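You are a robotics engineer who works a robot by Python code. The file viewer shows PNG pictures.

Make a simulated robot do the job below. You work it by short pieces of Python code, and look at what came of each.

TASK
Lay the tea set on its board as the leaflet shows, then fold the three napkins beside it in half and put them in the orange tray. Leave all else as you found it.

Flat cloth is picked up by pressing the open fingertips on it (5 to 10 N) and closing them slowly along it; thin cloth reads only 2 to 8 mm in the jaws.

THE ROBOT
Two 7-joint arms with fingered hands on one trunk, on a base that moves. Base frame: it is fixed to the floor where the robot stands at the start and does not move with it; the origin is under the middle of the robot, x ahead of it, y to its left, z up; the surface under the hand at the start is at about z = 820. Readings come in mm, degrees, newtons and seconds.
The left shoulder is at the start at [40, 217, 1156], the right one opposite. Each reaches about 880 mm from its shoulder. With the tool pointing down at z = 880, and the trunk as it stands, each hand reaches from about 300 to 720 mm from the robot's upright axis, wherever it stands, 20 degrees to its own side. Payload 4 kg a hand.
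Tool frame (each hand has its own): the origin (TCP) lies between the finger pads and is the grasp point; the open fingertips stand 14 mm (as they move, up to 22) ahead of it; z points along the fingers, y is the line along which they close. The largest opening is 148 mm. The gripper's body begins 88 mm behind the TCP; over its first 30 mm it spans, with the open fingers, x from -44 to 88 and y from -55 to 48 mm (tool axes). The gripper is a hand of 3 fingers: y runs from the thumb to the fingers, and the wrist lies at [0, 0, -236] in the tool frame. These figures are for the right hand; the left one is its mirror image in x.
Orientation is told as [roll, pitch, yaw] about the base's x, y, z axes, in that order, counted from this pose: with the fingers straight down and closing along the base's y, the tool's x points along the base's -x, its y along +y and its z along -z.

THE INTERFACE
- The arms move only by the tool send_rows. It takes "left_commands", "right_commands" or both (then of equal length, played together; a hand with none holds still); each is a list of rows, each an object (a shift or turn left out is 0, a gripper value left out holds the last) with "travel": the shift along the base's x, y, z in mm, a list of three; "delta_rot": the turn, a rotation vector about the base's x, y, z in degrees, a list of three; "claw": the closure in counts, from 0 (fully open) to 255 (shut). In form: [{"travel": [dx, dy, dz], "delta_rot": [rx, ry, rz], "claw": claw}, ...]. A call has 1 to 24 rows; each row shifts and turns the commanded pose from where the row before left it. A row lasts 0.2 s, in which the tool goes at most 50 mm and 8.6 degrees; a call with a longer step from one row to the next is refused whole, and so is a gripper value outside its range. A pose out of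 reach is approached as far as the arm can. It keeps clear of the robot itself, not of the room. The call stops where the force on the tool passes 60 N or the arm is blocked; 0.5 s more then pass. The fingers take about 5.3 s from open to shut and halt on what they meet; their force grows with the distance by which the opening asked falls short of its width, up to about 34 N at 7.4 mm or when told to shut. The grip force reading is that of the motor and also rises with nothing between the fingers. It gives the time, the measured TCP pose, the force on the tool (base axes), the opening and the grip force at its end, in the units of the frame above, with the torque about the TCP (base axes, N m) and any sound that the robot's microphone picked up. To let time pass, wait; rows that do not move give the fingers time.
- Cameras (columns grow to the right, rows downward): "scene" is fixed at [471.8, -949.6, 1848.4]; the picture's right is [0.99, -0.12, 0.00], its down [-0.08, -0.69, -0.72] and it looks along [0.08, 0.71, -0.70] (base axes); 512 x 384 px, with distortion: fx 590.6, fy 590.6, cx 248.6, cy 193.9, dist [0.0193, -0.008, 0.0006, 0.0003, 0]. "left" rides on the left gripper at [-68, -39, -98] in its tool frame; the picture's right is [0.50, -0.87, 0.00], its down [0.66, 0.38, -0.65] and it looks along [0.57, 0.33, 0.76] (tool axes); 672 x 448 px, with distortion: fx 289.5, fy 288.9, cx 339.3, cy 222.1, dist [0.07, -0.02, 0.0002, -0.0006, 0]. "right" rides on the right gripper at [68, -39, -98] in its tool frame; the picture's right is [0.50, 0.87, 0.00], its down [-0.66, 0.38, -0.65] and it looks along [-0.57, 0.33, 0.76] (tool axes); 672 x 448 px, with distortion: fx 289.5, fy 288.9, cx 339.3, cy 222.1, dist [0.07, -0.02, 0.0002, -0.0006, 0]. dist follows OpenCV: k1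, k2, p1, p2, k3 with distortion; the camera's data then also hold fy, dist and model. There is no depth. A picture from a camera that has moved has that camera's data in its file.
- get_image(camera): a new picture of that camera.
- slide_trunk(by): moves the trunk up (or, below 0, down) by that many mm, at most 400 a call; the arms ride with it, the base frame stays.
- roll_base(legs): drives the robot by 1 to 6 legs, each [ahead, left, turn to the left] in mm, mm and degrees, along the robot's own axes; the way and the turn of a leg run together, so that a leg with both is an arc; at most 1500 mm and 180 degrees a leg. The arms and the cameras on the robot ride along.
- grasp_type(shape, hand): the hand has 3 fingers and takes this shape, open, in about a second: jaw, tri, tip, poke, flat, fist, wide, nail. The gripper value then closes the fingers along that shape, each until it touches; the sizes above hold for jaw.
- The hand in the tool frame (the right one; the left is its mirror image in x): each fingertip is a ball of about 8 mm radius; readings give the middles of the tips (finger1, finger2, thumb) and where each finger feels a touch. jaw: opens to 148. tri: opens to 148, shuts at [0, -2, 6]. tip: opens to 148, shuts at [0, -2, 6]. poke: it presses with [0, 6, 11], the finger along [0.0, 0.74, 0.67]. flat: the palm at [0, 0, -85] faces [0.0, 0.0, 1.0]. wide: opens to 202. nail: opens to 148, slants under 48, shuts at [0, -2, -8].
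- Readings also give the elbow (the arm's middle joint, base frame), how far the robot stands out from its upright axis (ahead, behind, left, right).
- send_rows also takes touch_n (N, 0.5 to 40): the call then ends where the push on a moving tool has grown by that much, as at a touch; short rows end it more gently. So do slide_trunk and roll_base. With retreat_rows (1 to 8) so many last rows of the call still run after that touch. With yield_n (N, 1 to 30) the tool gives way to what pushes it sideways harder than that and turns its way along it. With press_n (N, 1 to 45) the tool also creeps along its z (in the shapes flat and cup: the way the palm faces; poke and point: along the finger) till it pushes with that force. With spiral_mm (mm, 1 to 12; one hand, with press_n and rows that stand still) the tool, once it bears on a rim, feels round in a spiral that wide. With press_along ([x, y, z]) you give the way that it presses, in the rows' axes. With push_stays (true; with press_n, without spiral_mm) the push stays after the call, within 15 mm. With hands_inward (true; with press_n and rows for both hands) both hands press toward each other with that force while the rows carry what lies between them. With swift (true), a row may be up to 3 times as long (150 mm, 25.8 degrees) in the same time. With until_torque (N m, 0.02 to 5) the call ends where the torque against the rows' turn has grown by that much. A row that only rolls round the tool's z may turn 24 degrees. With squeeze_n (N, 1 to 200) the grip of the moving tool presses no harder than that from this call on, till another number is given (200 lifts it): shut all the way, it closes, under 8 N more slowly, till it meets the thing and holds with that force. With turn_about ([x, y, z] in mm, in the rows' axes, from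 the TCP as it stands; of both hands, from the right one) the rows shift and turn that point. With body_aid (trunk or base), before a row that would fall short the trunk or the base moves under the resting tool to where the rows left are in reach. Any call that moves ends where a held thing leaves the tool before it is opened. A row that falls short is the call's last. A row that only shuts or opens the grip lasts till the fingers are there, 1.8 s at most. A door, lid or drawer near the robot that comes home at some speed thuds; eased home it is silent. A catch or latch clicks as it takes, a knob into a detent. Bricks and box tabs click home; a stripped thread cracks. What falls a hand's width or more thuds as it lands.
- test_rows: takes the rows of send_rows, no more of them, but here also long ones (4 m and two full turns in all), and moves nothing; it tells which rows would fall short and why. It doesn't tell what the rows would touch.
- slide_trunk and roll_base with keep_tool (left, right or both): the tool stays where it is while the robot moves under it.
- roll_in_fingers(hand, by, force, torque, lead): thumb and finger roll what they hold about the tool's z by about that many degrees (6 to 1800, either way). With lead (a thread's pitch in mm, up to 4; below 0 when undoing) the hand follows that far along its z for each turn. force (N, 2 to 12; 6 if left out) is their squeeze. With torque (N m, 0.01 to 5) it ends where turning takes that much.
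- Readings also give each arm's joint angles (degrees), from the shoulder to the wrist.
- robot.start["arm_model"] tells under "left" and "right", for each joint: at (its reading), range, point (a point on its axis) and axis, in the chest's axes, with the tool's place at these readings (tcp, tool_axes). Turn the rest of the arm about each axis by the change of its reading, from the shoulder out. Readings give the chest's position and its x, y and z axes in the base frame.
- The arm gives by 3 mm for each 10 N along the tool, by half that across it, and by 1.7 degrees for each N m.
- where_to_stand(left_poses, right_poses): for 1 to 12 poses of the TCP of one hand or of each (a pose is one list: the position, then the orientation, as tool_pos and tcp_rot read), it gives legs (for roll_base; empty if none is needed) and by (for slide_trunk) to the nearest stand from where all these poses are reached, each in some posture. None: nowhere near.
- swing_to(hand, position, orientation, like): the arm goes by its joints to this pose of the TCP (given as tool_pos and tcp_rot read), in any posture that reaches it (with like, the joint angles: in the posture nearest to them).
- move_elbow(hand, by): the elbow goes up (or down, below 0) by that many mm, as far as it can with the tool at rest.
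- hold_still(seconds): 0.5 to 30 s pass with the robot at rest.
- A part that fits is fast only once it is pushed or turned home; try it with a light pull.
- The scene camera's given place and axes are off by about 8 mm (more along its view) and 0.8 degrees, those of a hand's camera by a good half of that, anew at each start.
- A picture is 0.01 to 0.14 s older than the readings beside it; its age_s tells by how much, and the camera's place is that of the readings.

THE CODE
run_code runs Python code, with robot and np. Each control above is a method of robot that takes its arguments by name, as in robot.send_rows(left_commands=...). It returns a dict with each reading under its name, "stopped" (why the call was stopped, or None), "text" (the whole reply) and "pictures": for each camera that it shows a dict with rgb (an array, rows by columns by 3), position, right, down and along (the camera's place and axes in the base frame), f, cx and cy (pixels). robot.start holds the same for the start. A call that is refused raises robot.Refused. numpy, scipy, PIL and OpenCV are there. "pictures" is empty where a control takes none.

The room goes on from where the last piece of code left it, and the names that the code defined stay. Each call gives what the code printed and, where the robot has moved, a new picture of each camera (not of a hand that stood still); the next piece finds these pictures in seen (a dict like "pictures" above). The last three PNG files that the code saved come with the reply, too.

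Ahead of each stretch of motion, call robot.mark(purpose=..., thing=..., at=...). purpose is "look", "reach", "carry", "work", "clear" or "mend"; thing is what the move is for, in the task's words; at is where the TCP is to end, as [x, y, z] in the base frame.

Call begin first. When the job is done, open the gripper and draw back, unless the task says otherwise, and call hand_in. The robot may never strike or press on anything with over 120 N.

Request:
begin()

```text
The code runs in /workdir/runs/start0.
time_s: 0.0
left_tool_pos: [395.5, 219.7, 1065.1]
left_tcp_rot: [-0.1, 0.2, 0.1]
left_ft_force: [0.0, 0.0, 0.0]
left_ft_torque: [0.0, 0.0, 0.0]
left_finger_gap: 147.9
left_grasp_force: 0.1
left_shape: jaw
left_fingertips: [[-71.2, 41.2, 6.6], [71.1, 40.7, 5.7], [0.0, -81.7, 5.5]]
left_joint angles: [105.7, 48.7, -80.6, 120.2, -116.1, 128.6, -61.3]
left_elbow: [292.0, 471.0, 1233.0]
right_tool_pos: [430.0, -140.7, 1049.6]
right_tcp_rot: [0.0, 0.0, 0.0]
right_ft_force: [0.0, 0.0, 0.0]
right_ft_torque: [0.0, 0.0, 0.0]
right_finger_gap: 147.9
right_grasp_force: 0.0
right_shape: jaw
right_fingertips: [[70.3, 40.0, 6.2], [-71.2, 40.9, 5.8], [0.8, -82.2, 7.1]]
right_joint angles: [99.6, 34.8, -77.3, 112.6, -122.7, 130.1, 123.3]
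right_elbow: [351.0, -401.0, 1216.0]
trunk travel left (down, up): [-327.0, 179.0]
robot x, y, heading: [-0.7, -0.8, 0.1]
stands out: [510.0, 280.0, 540.0, 470.0]
chest position: [5.0, 0.5, 1155.6]
chest axes: [[1.0, 0.0, -0.0043], [0.0, 1.0, -0.0004], [0.0043, 0.0004, 1.0]]
at 0 s; pictures: scene, right, left
```

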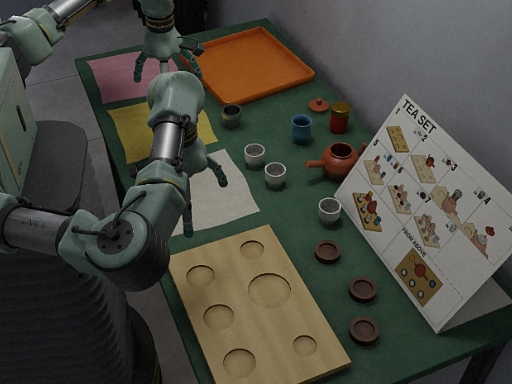

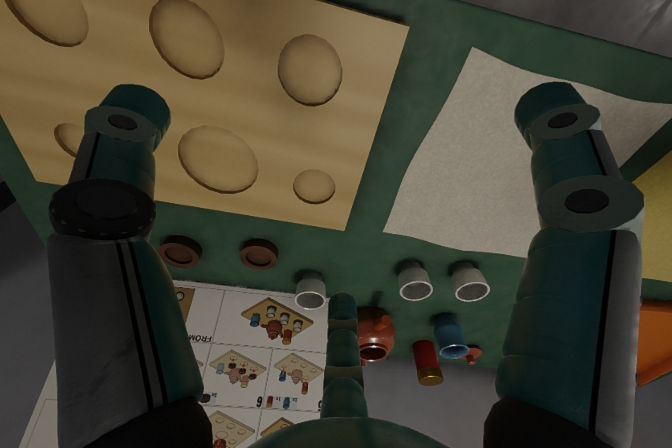

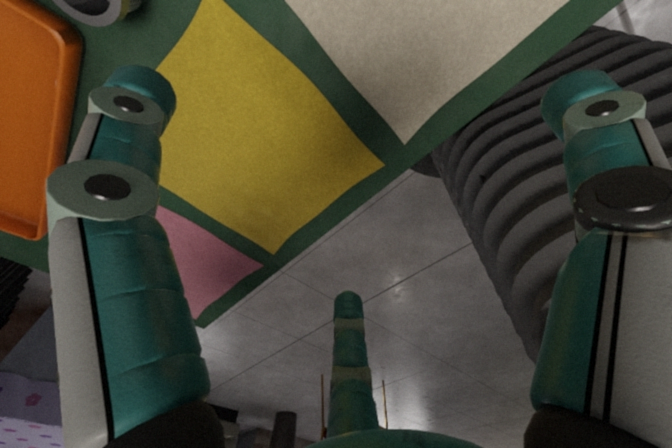

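```python
from PIL import Image
import cv2, os
print(robot.start.keys())
P=robot.start['pictures']
for k,v in P.items():
    print(k,{a:(b if a!='rgb' else b.shape) for a,b in v.items()})
def up(rgb,box,s,name,g=1.0):
    x0,y0,x1,y1=box
    a=rgb[y0:y1,x0:x1].astype(float)/255
    a=(np.clip(a,0,1)**g*255).astype(np.uint8)
    im=Image.fromarray(a).resize((int((x1-x0)*s),int((y1-y0)*s)),Image.BICUBIC)
    im.save(name)
up(P['scene']['rgb'],(320,80,512,340),5,'a.png',0.7)
up(P['scene']['rgb'],(0,0,512,384),2.5,'b.png',0.7)
up(np.rot90(P['right']['rgb'],2),(150,0,672,250),2.5,'c.png',0.6)
print(os.getcwd())
print(robot.start['arm_model'])
```

```text
dict_keys(['stopped', 'text', 'time_s', 'left_tool_pos', 'left_tcp_rot', 'left_ft_force', 'left_ft_torque', 'left_finger_gap', 'left_grasp_force', 'left_shape', 'left_fingertips', 'left_joint angles', 'left_elbow', 'right_tool_pos', 'right_tcp_rot', 'right_ft_force', 'right_ft_torque', 'right_finger_gap', 'right_grasp_force', 'right_shape', 'right_fingertips', 'right_joint angles', 'right_elbow', 'trunk travel left (down, up)', 'robot x, y, heading', 'stands out', 'chest position', 'chest axes', 'pictures', 'arm_model'])
scene {'position': array([ 471.8, -949.6, 1848.4]), 'right': array([ 0.9933, -0.1157,  0.    ]), 'down': array([-0.0807, -0.6928, -0.7166]), 'along': array([ 0.0829,  0.7118, -0.6975]), 'f': 590.6, 'cx': 248.6, 'cy': 193.9, 'fy': 590.6, 'dist': array([ 0.0193, -0.008 ,  0.0006,  0.0003,  0.    ]), 'model': 'radial', 'age_s': 0.035, 'rgb': (384, 512, 3)}
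right {'position': array([ 362. , -180.5, 1147. ]), 'right': array([-0.5024,  0.8647, -0.0025]), 'down': array([0.654 , 0.3818, 0.6532]), 'along': array([ 0.5656,  0.3265, -0.7572]), 'f': 289.5, 'cx': 339.3, 'cy': 222.1, 'fy': 288.9, 'dist': array([ 0.07  , -0.02  ,  0.0002, -0.0006,  0.    ]), 'model': 'radial', 'age_s': 0.048, 'rgb': (448, 672, 3)}
left {'position': array([ 463.9,  180.2, 1163.4]), 'right': array([-0.4963, -0.8681,  0.004 ]), 'down': array([-0.6553,  0.3776,  0.6542]), 'along': array([-0.5694,  0.3221, -0.7563]), 'f': 289.5, 'cx': 339.3, 'cy': 222.1, 'fy': 288.9, 'dist': array([ 0.07  , -0.02  ,  0.0002, -0.0006,  0.    ]), 'model': 'radial', 'age_s': 0.032, 'rgb': (448, 672, 3)}
/workdir/runs/start0
{'left': {'at': [105.74, 48.68, -80.64, 120.24, -116.08, 128.57, -61.33], 'range': [[-66.0, 170.0], [-23.0, 147.0], [-147.0, 147.0], [2.0, 144.0], [-164.0, 164.0], [-164.0, 164.0], [-172.0, 172.0]], 'point': [[35.0, 146.0, 1.0], [35.0, 216.1, 1.1], [104.5, 298.4, 21.0], [286.9, 470.8, 78.4], [336.3, 396.8, 108.1], [384.9, 219.0, 149.6], [385.2, 219.0, 94.6]], 'axis': [[0.0, -1.0, -0.0004], [-0.2755, -0.0004, 0.9613], [-0.6347, -0.751, -0.1822], [0.3892, -0.107, -0.9149], [-0.2571, 0.9411, -0.2195], [0.4112, 0.7608, 0.5021], [-0.0058, 0.0007, 1.0]], 'slides': [False, False, False, False, False, False, False], 'tcp': [386.2, 218.8, -86.1], 'tool_axes': [[-1.0, -0.0018, -0.0058], [-0.0018, 1.0, -0.0007], [0.0058, -0.0007, -1.0]]}, 'right': {'at': [99.61, 34.78, -77.32, 112.58, -122.69, 130.08, 123.29], 'range': [[-66.0, 170.0], [-23.0, 147.0], [-147.0, 147.0], [2.0, 144.0], [-164.0, 164.0], [-164.0, 164.0], [-172.0, 172.0]], 'point': [[35.0, -146.9, 0.9], [35.0, -217.0, 0.9], [123.6, -279.5, 16.3], [345.9, -401.3, 61.5], [388.5, -322.6, 89.8], [418.9, -141.5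, 134.1], [419.4, -141.5, 79.1]], 'axis': [[0.0, -1.0, -0.0004], [0.1712, 0.0004, -0.9852], [0.8092, -0.5705, 0.1404], [-0.2904, -0.1807, 0.9397], [0.1608, 0.9588, 0.2341], [-0.4713, 0.7237, -0.5041], [0.0084, 0.0001, -1.0]], 'slides': [False, False, False, False, False, False, False], 'tcp': [420.9, -141.5, -101.6], 'tool_axes': [[-1.0, -0.0003, -0.0084], [-0.0003, 1.0, 0.0], [0.0084, 0.0001, -1.0]]}}
at 0 s; pictures: a.png, b.png, c.png
```

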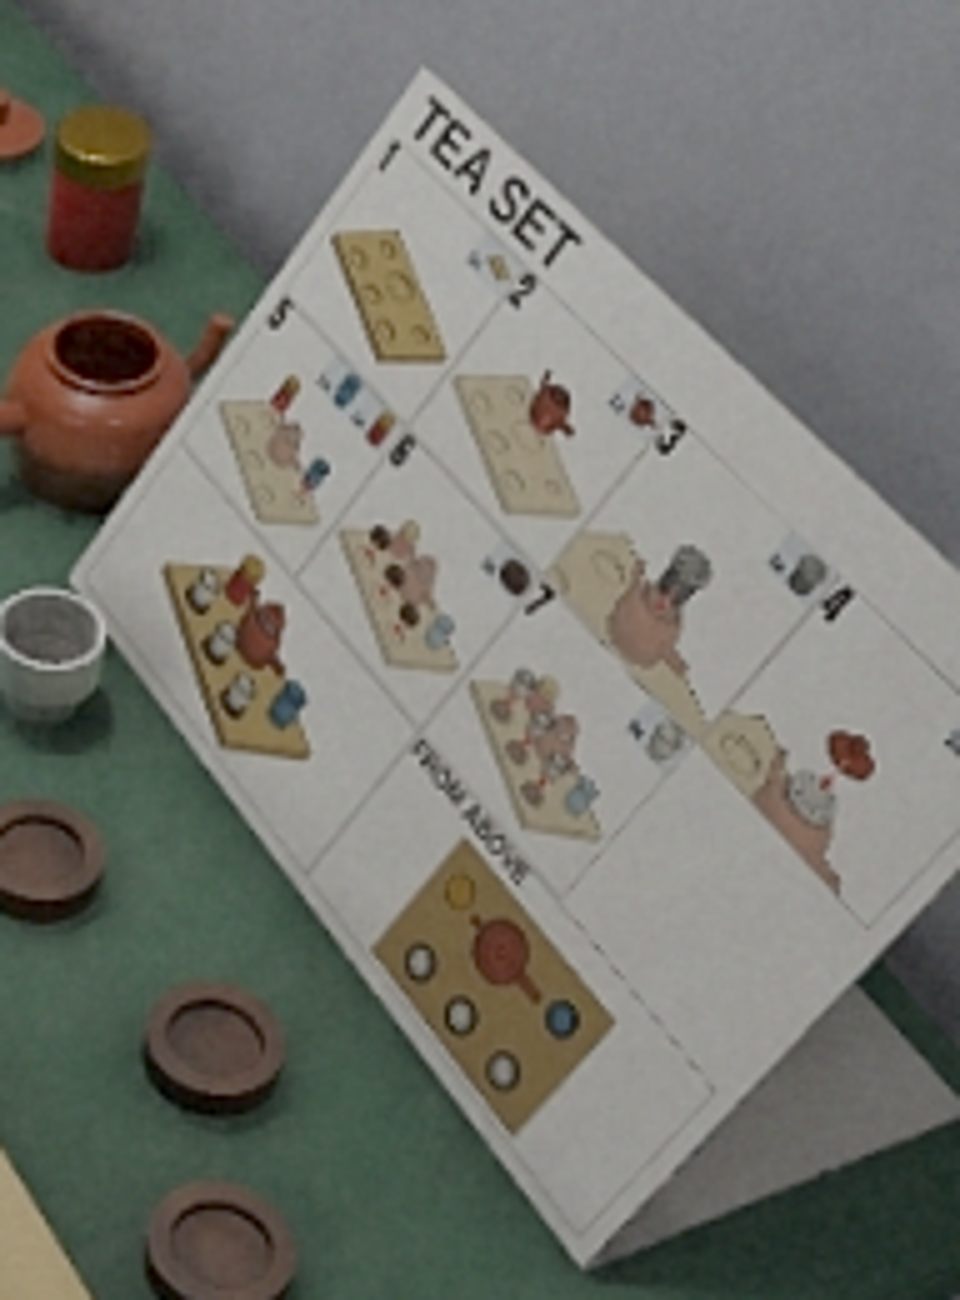

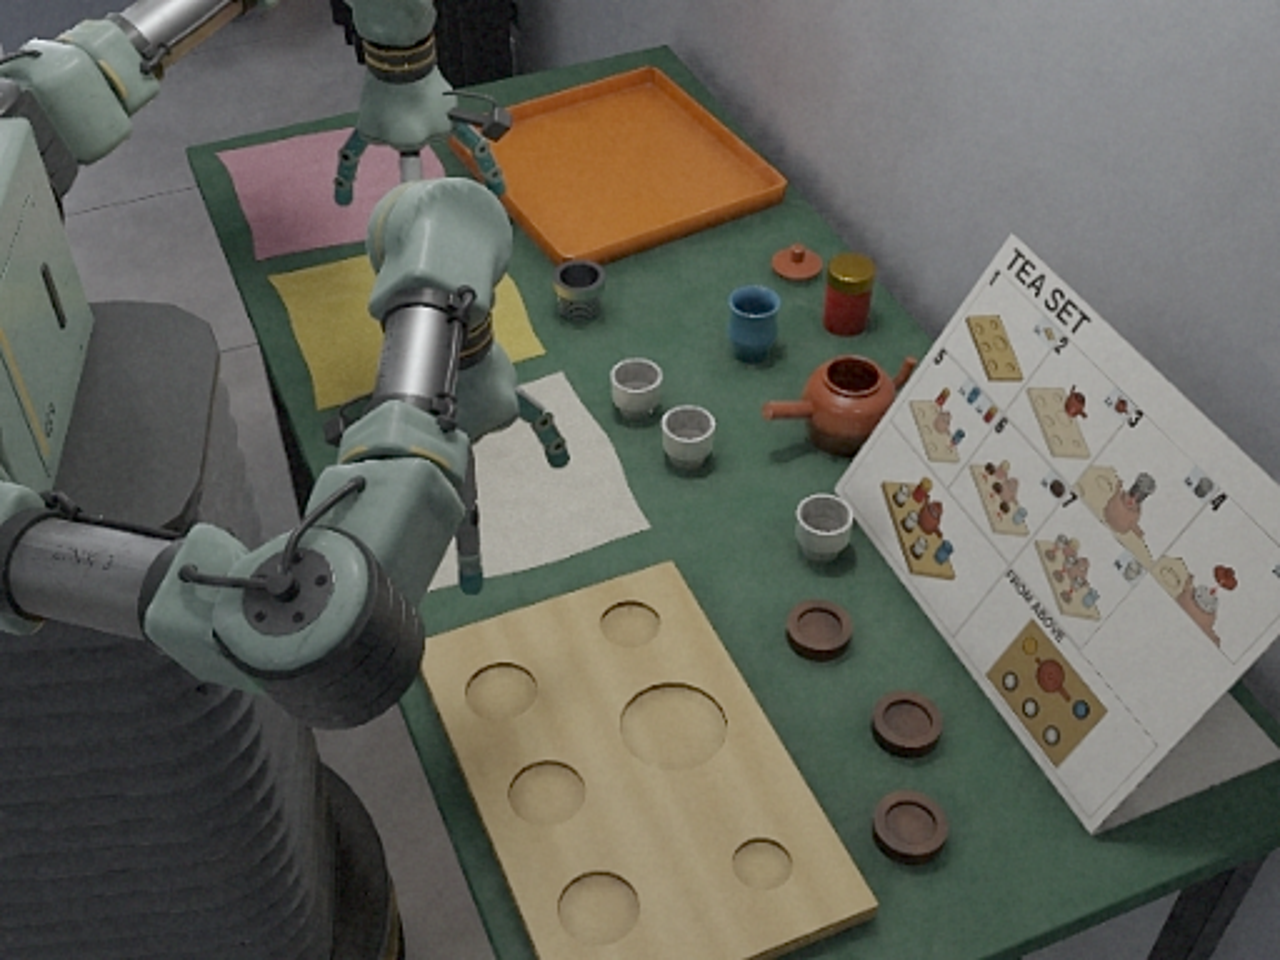

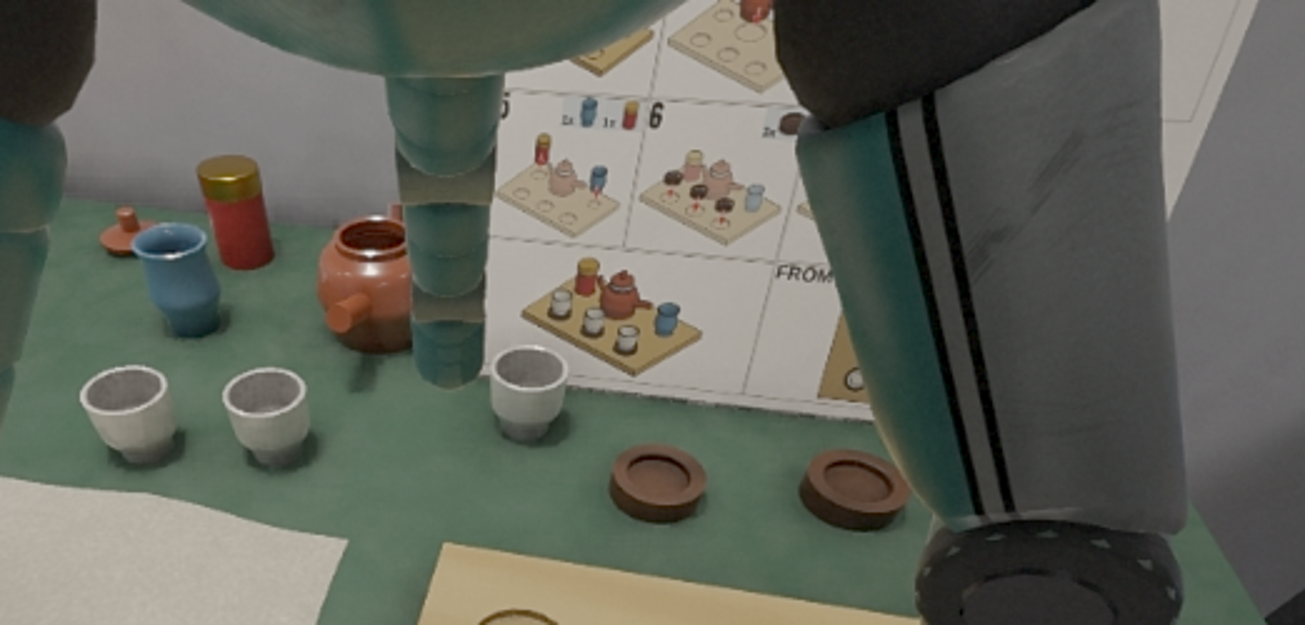

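```python
from scipy.spatial.transform import Rotation as Rot
from scipy.optimize import least_squares
def grab(cam,n=6):
    ims=[]
    for i in range(n):
        r=robot.get_image(camera=cam)
        p=r['pictures'][cam]; ims.append(p['rgb'].astype(float))
    p=dict(p); p['rgb']=np.clip(np.mean(ims,0),0,255).astype(np.uint8)
    return p
def K(c): return np.array([[c['f'],0,c['cx']],[0,c['fy'],c['cy']],[0,0,1.]])
def Rm(c): return np.array([c['right'],c['down'],c['along']],float)
def proj(c,X):
    X=np.asarray(X,float); sh=X.shape[:-1]
    Y=(X.reshape(-1,3)-c['position'])@Rm(c).T
    x=Y[:,0]/Y[:,2]; y=Y[:,1]/Y[:,2]
    k1,k2,p1,p2,k3=c['dist']; r2=x*x+y*y
    f=1+k1*r2+k2*r2*r2
    xd=x*f+2*p1*x*y+p2*(r2+2*x*x); yd=y*f+p1*(r2+2*y*y)+2*p2*x*y
    uv=np.stack([c['f']*xd+c['cx'],c['fy']*yd+c['cy']],-1)
    uv[(Y[:,2]<1)|(r2>3.0)]=-1e4
    return uv.reshape(sh+(2,))
def ray(c,uv):
    n=cv2.undistortPointsIter(np.array([[uv]],float),K(c),np.array(c['dist'],float),None,None,(3,50,1e-9))[0,0]
    d=Rm(c).T@np.array([n[0],n[1],1]); return d/np.linalg.norm(d)
def onz(c,uv,z):
    d=ray(c,uv); p=np.array(c['position']); return p+d*(z-p[2])/d[2]
def tri(*obs):
    A=np.zeros((3,3));b=np.zeros(3)
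    for c,uv in obs:
        d=ray(c,uv);M=np.eye(3)-np.outer(d,d);A+=M;b+=M@c['position']
    X=np.linalg.solve(A,b)
    return X.round(1),[ (proj(c,X)-uv).round(1).tolist() for c,uv in obs]
def gam(a,g=0.7): return (np.clip(a/255.,0,1)**g*255).astype(np.uint8)
def ortho(c,z,xr,yr,s=1.0,name=None,grid=50,g=0.7):
    # up = +x, left = +y
    xs=np.arange(xr[1],xr[0],-1/s); ys=np.arange(yr[1],yr[0],-1/s)
    X=np.stack([np.repeat(xs[:,None],len(ys),1),np.repeat(ys[None],len(xs),0),np.full((len(xs),len(ys)),z)],-1)
    uv=proj(c,X).astype(np.float32)
    im=gam(cv2.remap(c['rgb'],uv[...,0],uv[...,1],cv2.INTER_CUBIC),g).copy()
    if grid:
        ov=im.copy()
        for x in range(int(np.ceil(xr[0]/grid))*grid,int(xr[1])+1,grid):
            r=int(round((xr[1]-x)*s)); cv2.line(ov,(0,r),(im.shape[1],r),(0,255,255),1)
        for y in range(int(np.ceil(yr[0]/grid))*grid,int(yr[1])+1,grid):
            r=int(round((yr[1]-y)*s)); cv2.line(ov,(r,0),(r,im.shape[0]),(0,255,255),1)
        im=cv2.addWeighted(im,0.72,ov,0.28,0)
        for x in range(int(np.ceil(xr[0]/grid))*grid,int(xr[1])+1,grid):
            r=int(round((xr[1]-x)*s)); cv2.putText(im,str(x),(2,r-2),0,0.4,(255,255,0),1)
        for y in range(int(np.ceil(yr[0]/grid))*grid,int(yr[1])+1,grid):
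            r=int(round((yr[1]-y)*s)); cv2.putText(im,str(y),(r+2,12),0,0.4,(255,255,0),1)
    if name: Image.fromarray(im).save(name)
    return im
def crop(c,box,s,name=None,g=0.7,step=10,draw=None):
    x0,y0,x1,y1=box
    im=cv2.resize(gam(c['rgb'][y0:y1,x0:x1],g),None,fx=s,fy=s,interpolation=cv2.INTER_CUBIC)
    f=lambda u,v:(int(round((u-x0+.5)*s-.5)),int(round((v-y0+.5)*s-.5)))
    if step:
        for u in range(int(np.ceil(x0/step))*step,x1,step):
            a=f(u,y0)[0]; cv2.line(im,(a,0),(a,8),(255,255,0),1); cv2.putText(im,str(u),(a-10,20),0,0.35,(255,255,0),1)
        for v in range(int(np.ceil(y0/step))*step,y1,step):
            a=f(x0,v)[1]; cv2.line(im,(0,a),(8,a),(255,255,0),1); cv2.putText(im,str(v),(10,a+4),0,0.35,(255,255,0),1)
    if draw is not None:
        for pts in draw:
            for u,v in proj(c,np.array(pts,float).reshape(-1,3)):
                if abs(u)<5000: cv2.circle(im,f(u,v),1,(0,255,0),-1)
    if name: Image.fromarray(im).save(name)
    return im
S0=grab('scene',10); R0=grab('right',8); L0=grab('left',8)
src=np.float32([[404,93.3],[560,215],[437,333],[333.5,196]])
# top right corner is out of the picture: estimate
H=cv2.getPerspectiveTransform(np.float32([[0,0],[1300,0],[1300,950],[0,950]]),np.float32([[404,93.3],[535,219],[437,333],[333.5,196]]))
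im=cv2.warpPerspective(gam(S0['rgb']),H,(1300,950),flags=cv2.INTER_CUBIC|cv2.WARP_INVERSE_MAP)
Image.fromarray(im).save('a.png')
ortho(S0,820,(200,950),(-650,750),1.0,'b.png')
ortho(R0,820,(200,950),(-650,750),1.0,'c.png')
```

```text
at 0 s; pictures: a.png, b.png, c.png
```

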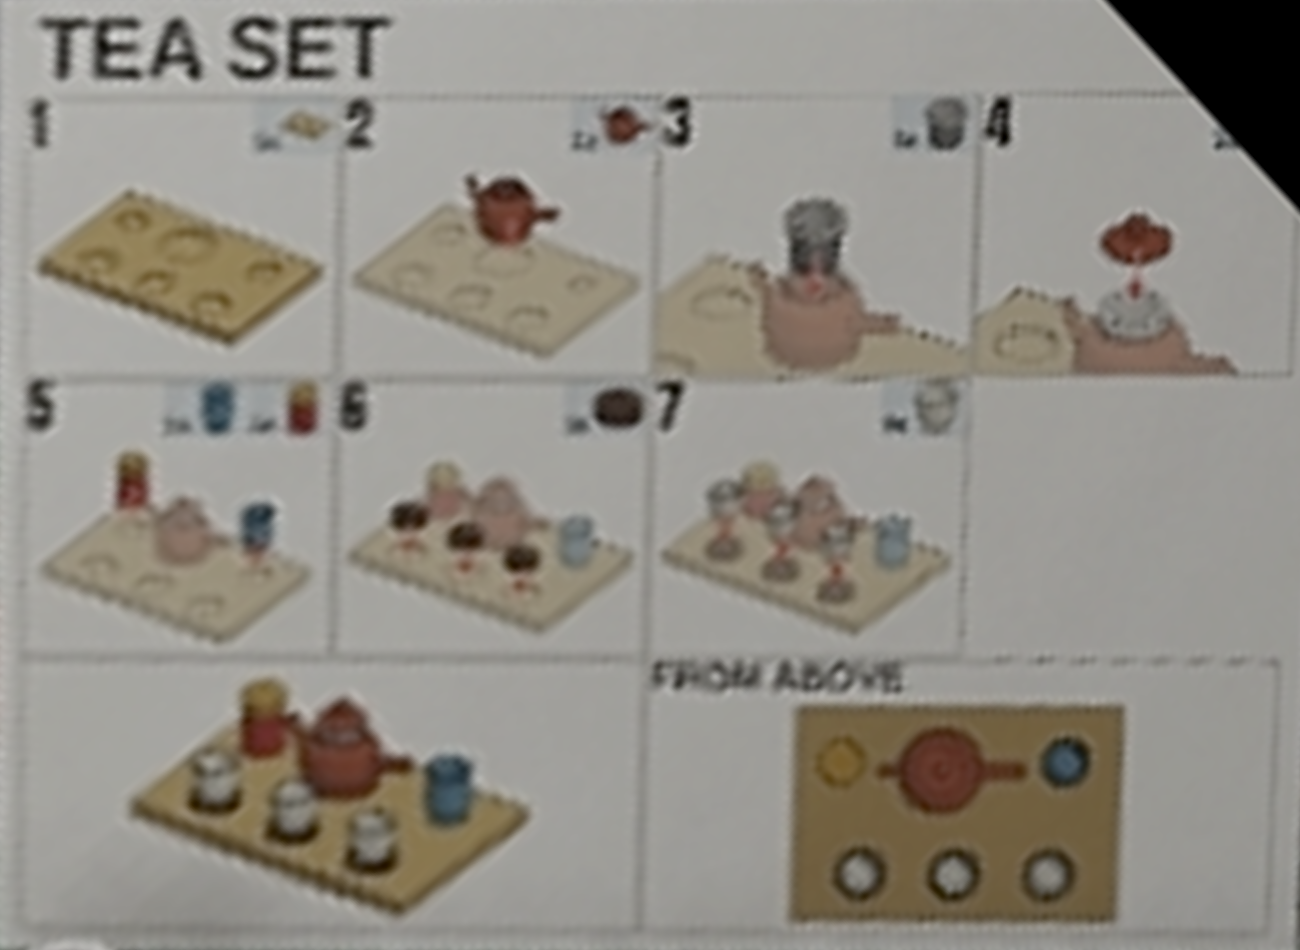

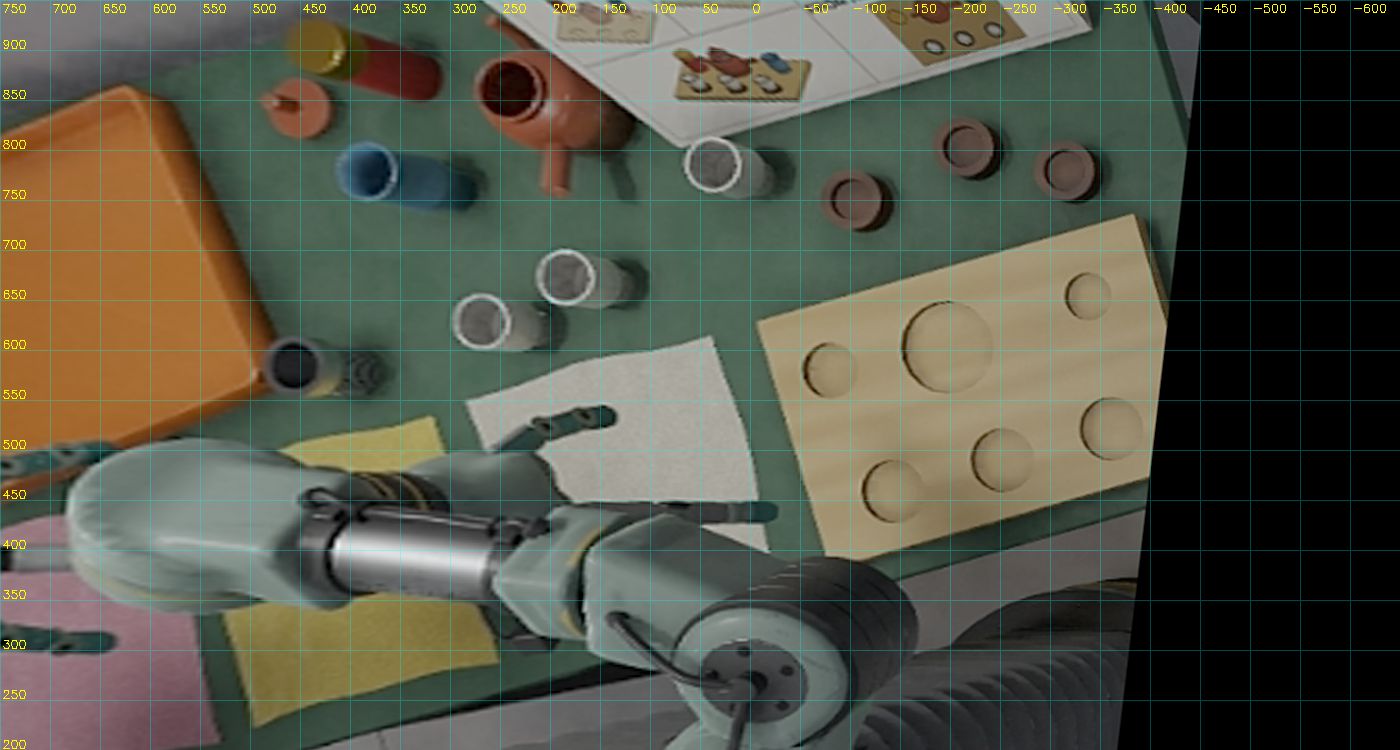

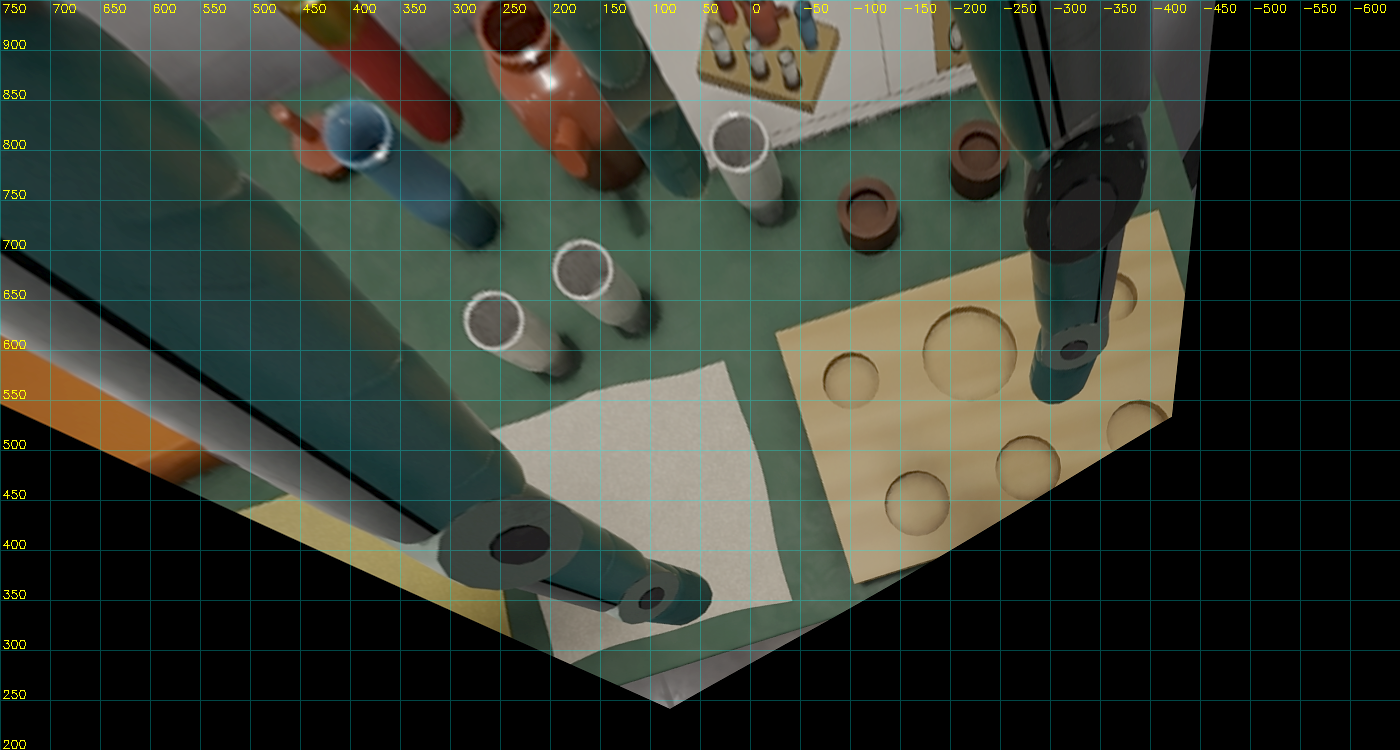

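```python
crop(S0,(0,20,230,384),3.5,'a.png',g=0.5,step=20)
crop(L0,(250,0,672,448),2.5,'b.png',g=0.6,step=20)
crop(S0,(200,80,400,260),6,'c.png',g=0.7,step=10)
for p in ([800,150,880],[800,420,850],[835,320,900]):
    for h in ('left','right'):
        r=robot.where_to_stand(**{h+'_poses':[p+[0,0,0],[590,-218,900,0,0,0]]})
        print(h,p,r['text'])
```

```text
left [800, 150, 880] legs: [[75.0, 75.0, 0.0], [0.0, 0.0, -60.0]]
by: -100.0
right [800, 150, 880] legs: [[75.0, 75.0, 0.0], [0.0, 0.0, 90.0]]
by: -100.0
left [800, 420, 850] legs: [[75.0, 75.0, 0.0], [0.0, 0.0, -60.0]]
by: -100.0
right [800, 420, 850] legs: [[75.0, 75.0, 0.0], [0.0, 0.0, 90.0]]
by: -100.0
left [835, 320, 900] legs: [[75.0, 75.0, 0.0], [0.0, 0.0, -60.0]]
by: -100.0
right [835, 320, 900] legs: [[75.0, 75.0, 0.0], [0.0, 0.0, 90.0]]
by: -100.0
at 0 s; pictures: scene, a.png, b.png, c.png
```

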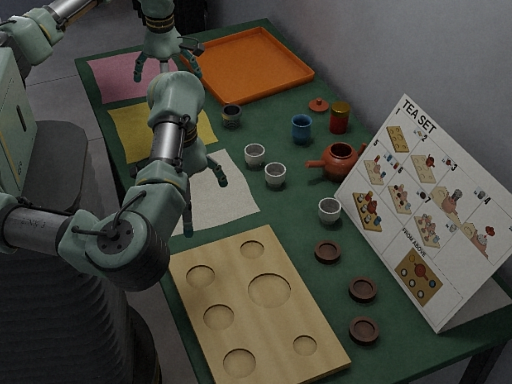

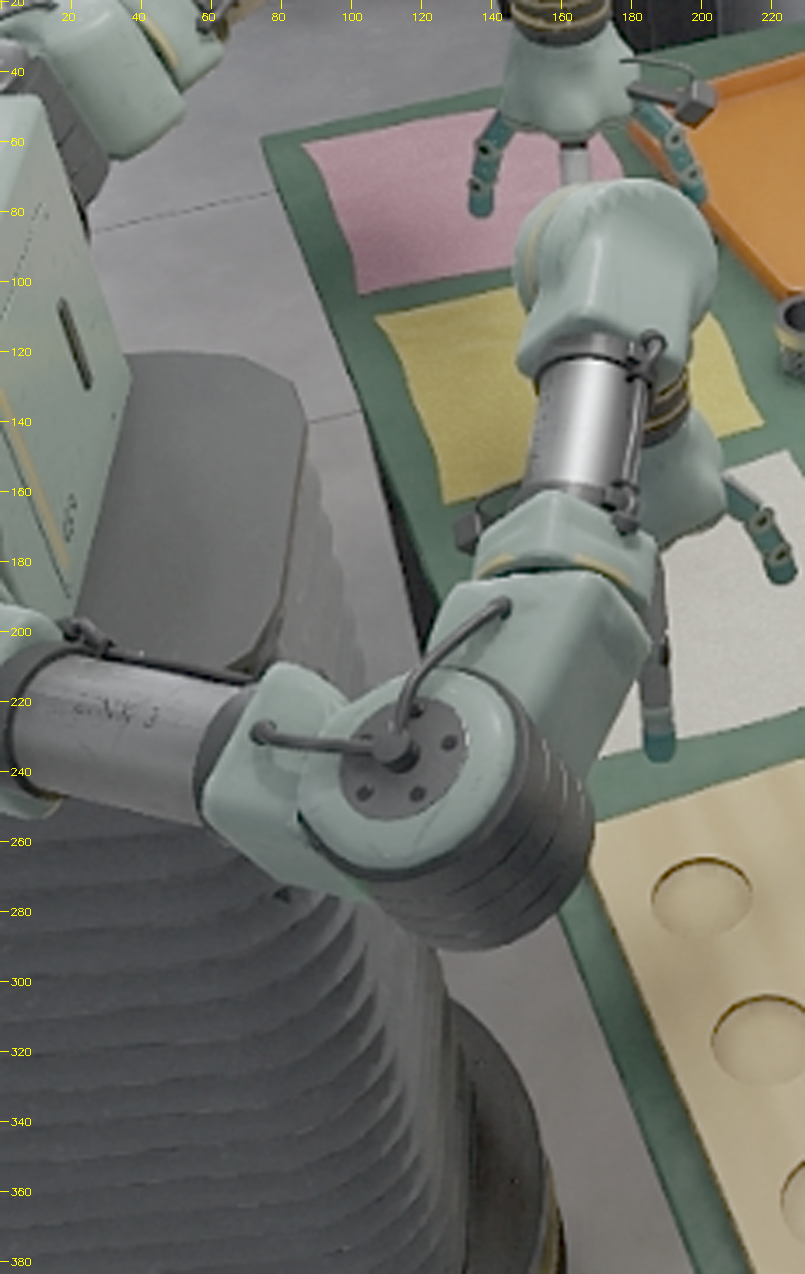

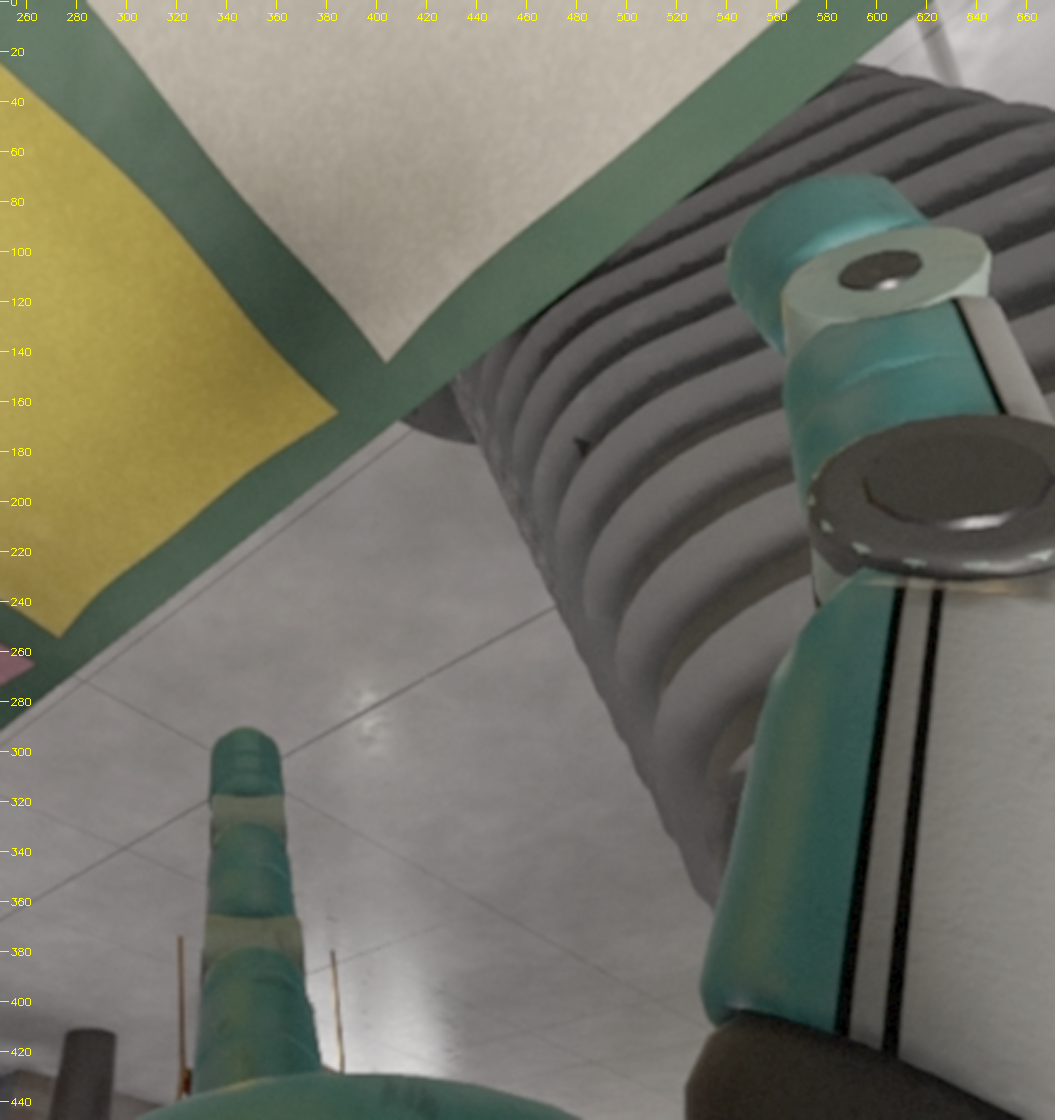

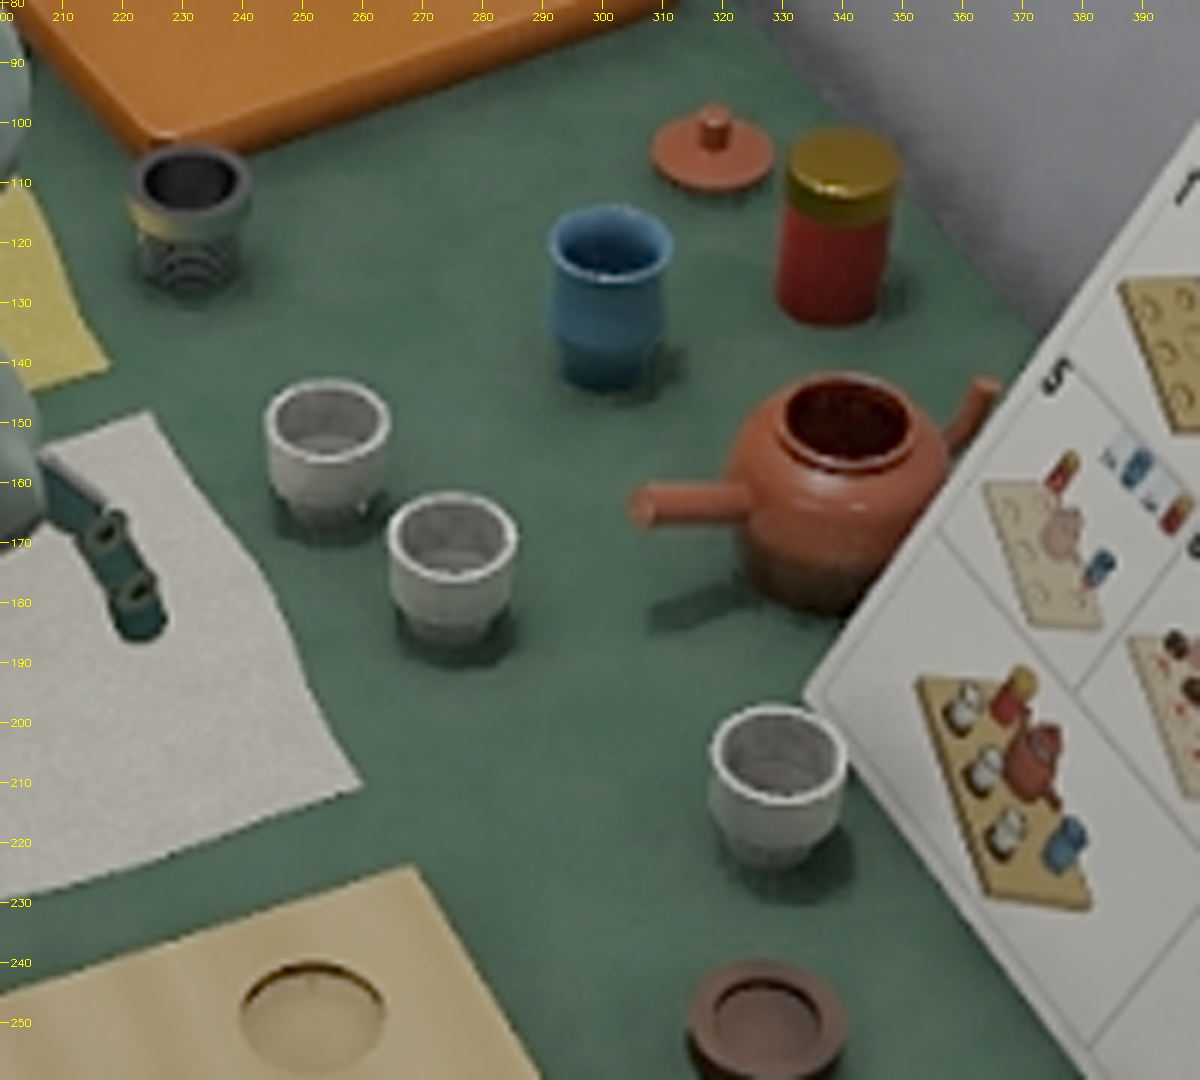

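```python
crop(R0,(280,220,500,400),5.5,'a.png',g=0.6,step=10)
crop(R0,(0,0,500,290),2.6,'b.png',g=0.6,step=20)
crop(S0,(160,215,390,384),5.5,'c.png',g=0.7,step=10)
for z in (780,820,860,900):
    print(z,[onz(S0,uv,z).round()[:2].tolist() for uv in [(37,120),(68,121),(83,128),(87,140),(79,197),(70,209)]])
```

```text
780 [[11.0, 526.0], [103.0, 511.0], [150.0, 471.0], [166.0, 414.0], [163.0, 180.0], [145.0, 139.0]]
820 [[28.0, 471.0], [117.0, 456.0], [162.0, 418.0], [177.0, 363.0], [175.0, 138.0], [157.0, 98.0]]
860 [[46.0, 416.0], [130.0, 401.0], [174.0, 365.0], [188.0, 312.0], [187.0, 95.0], [169.0, 57.0]]
900 [[63.0, 360.0], [144.0, 347.0], [186.0, 312.0], [200.0, 261.0], [198.0, 53.0], [181.0, 16.0]]
at 0 s; pictures: a.png, b.png, c.png
```

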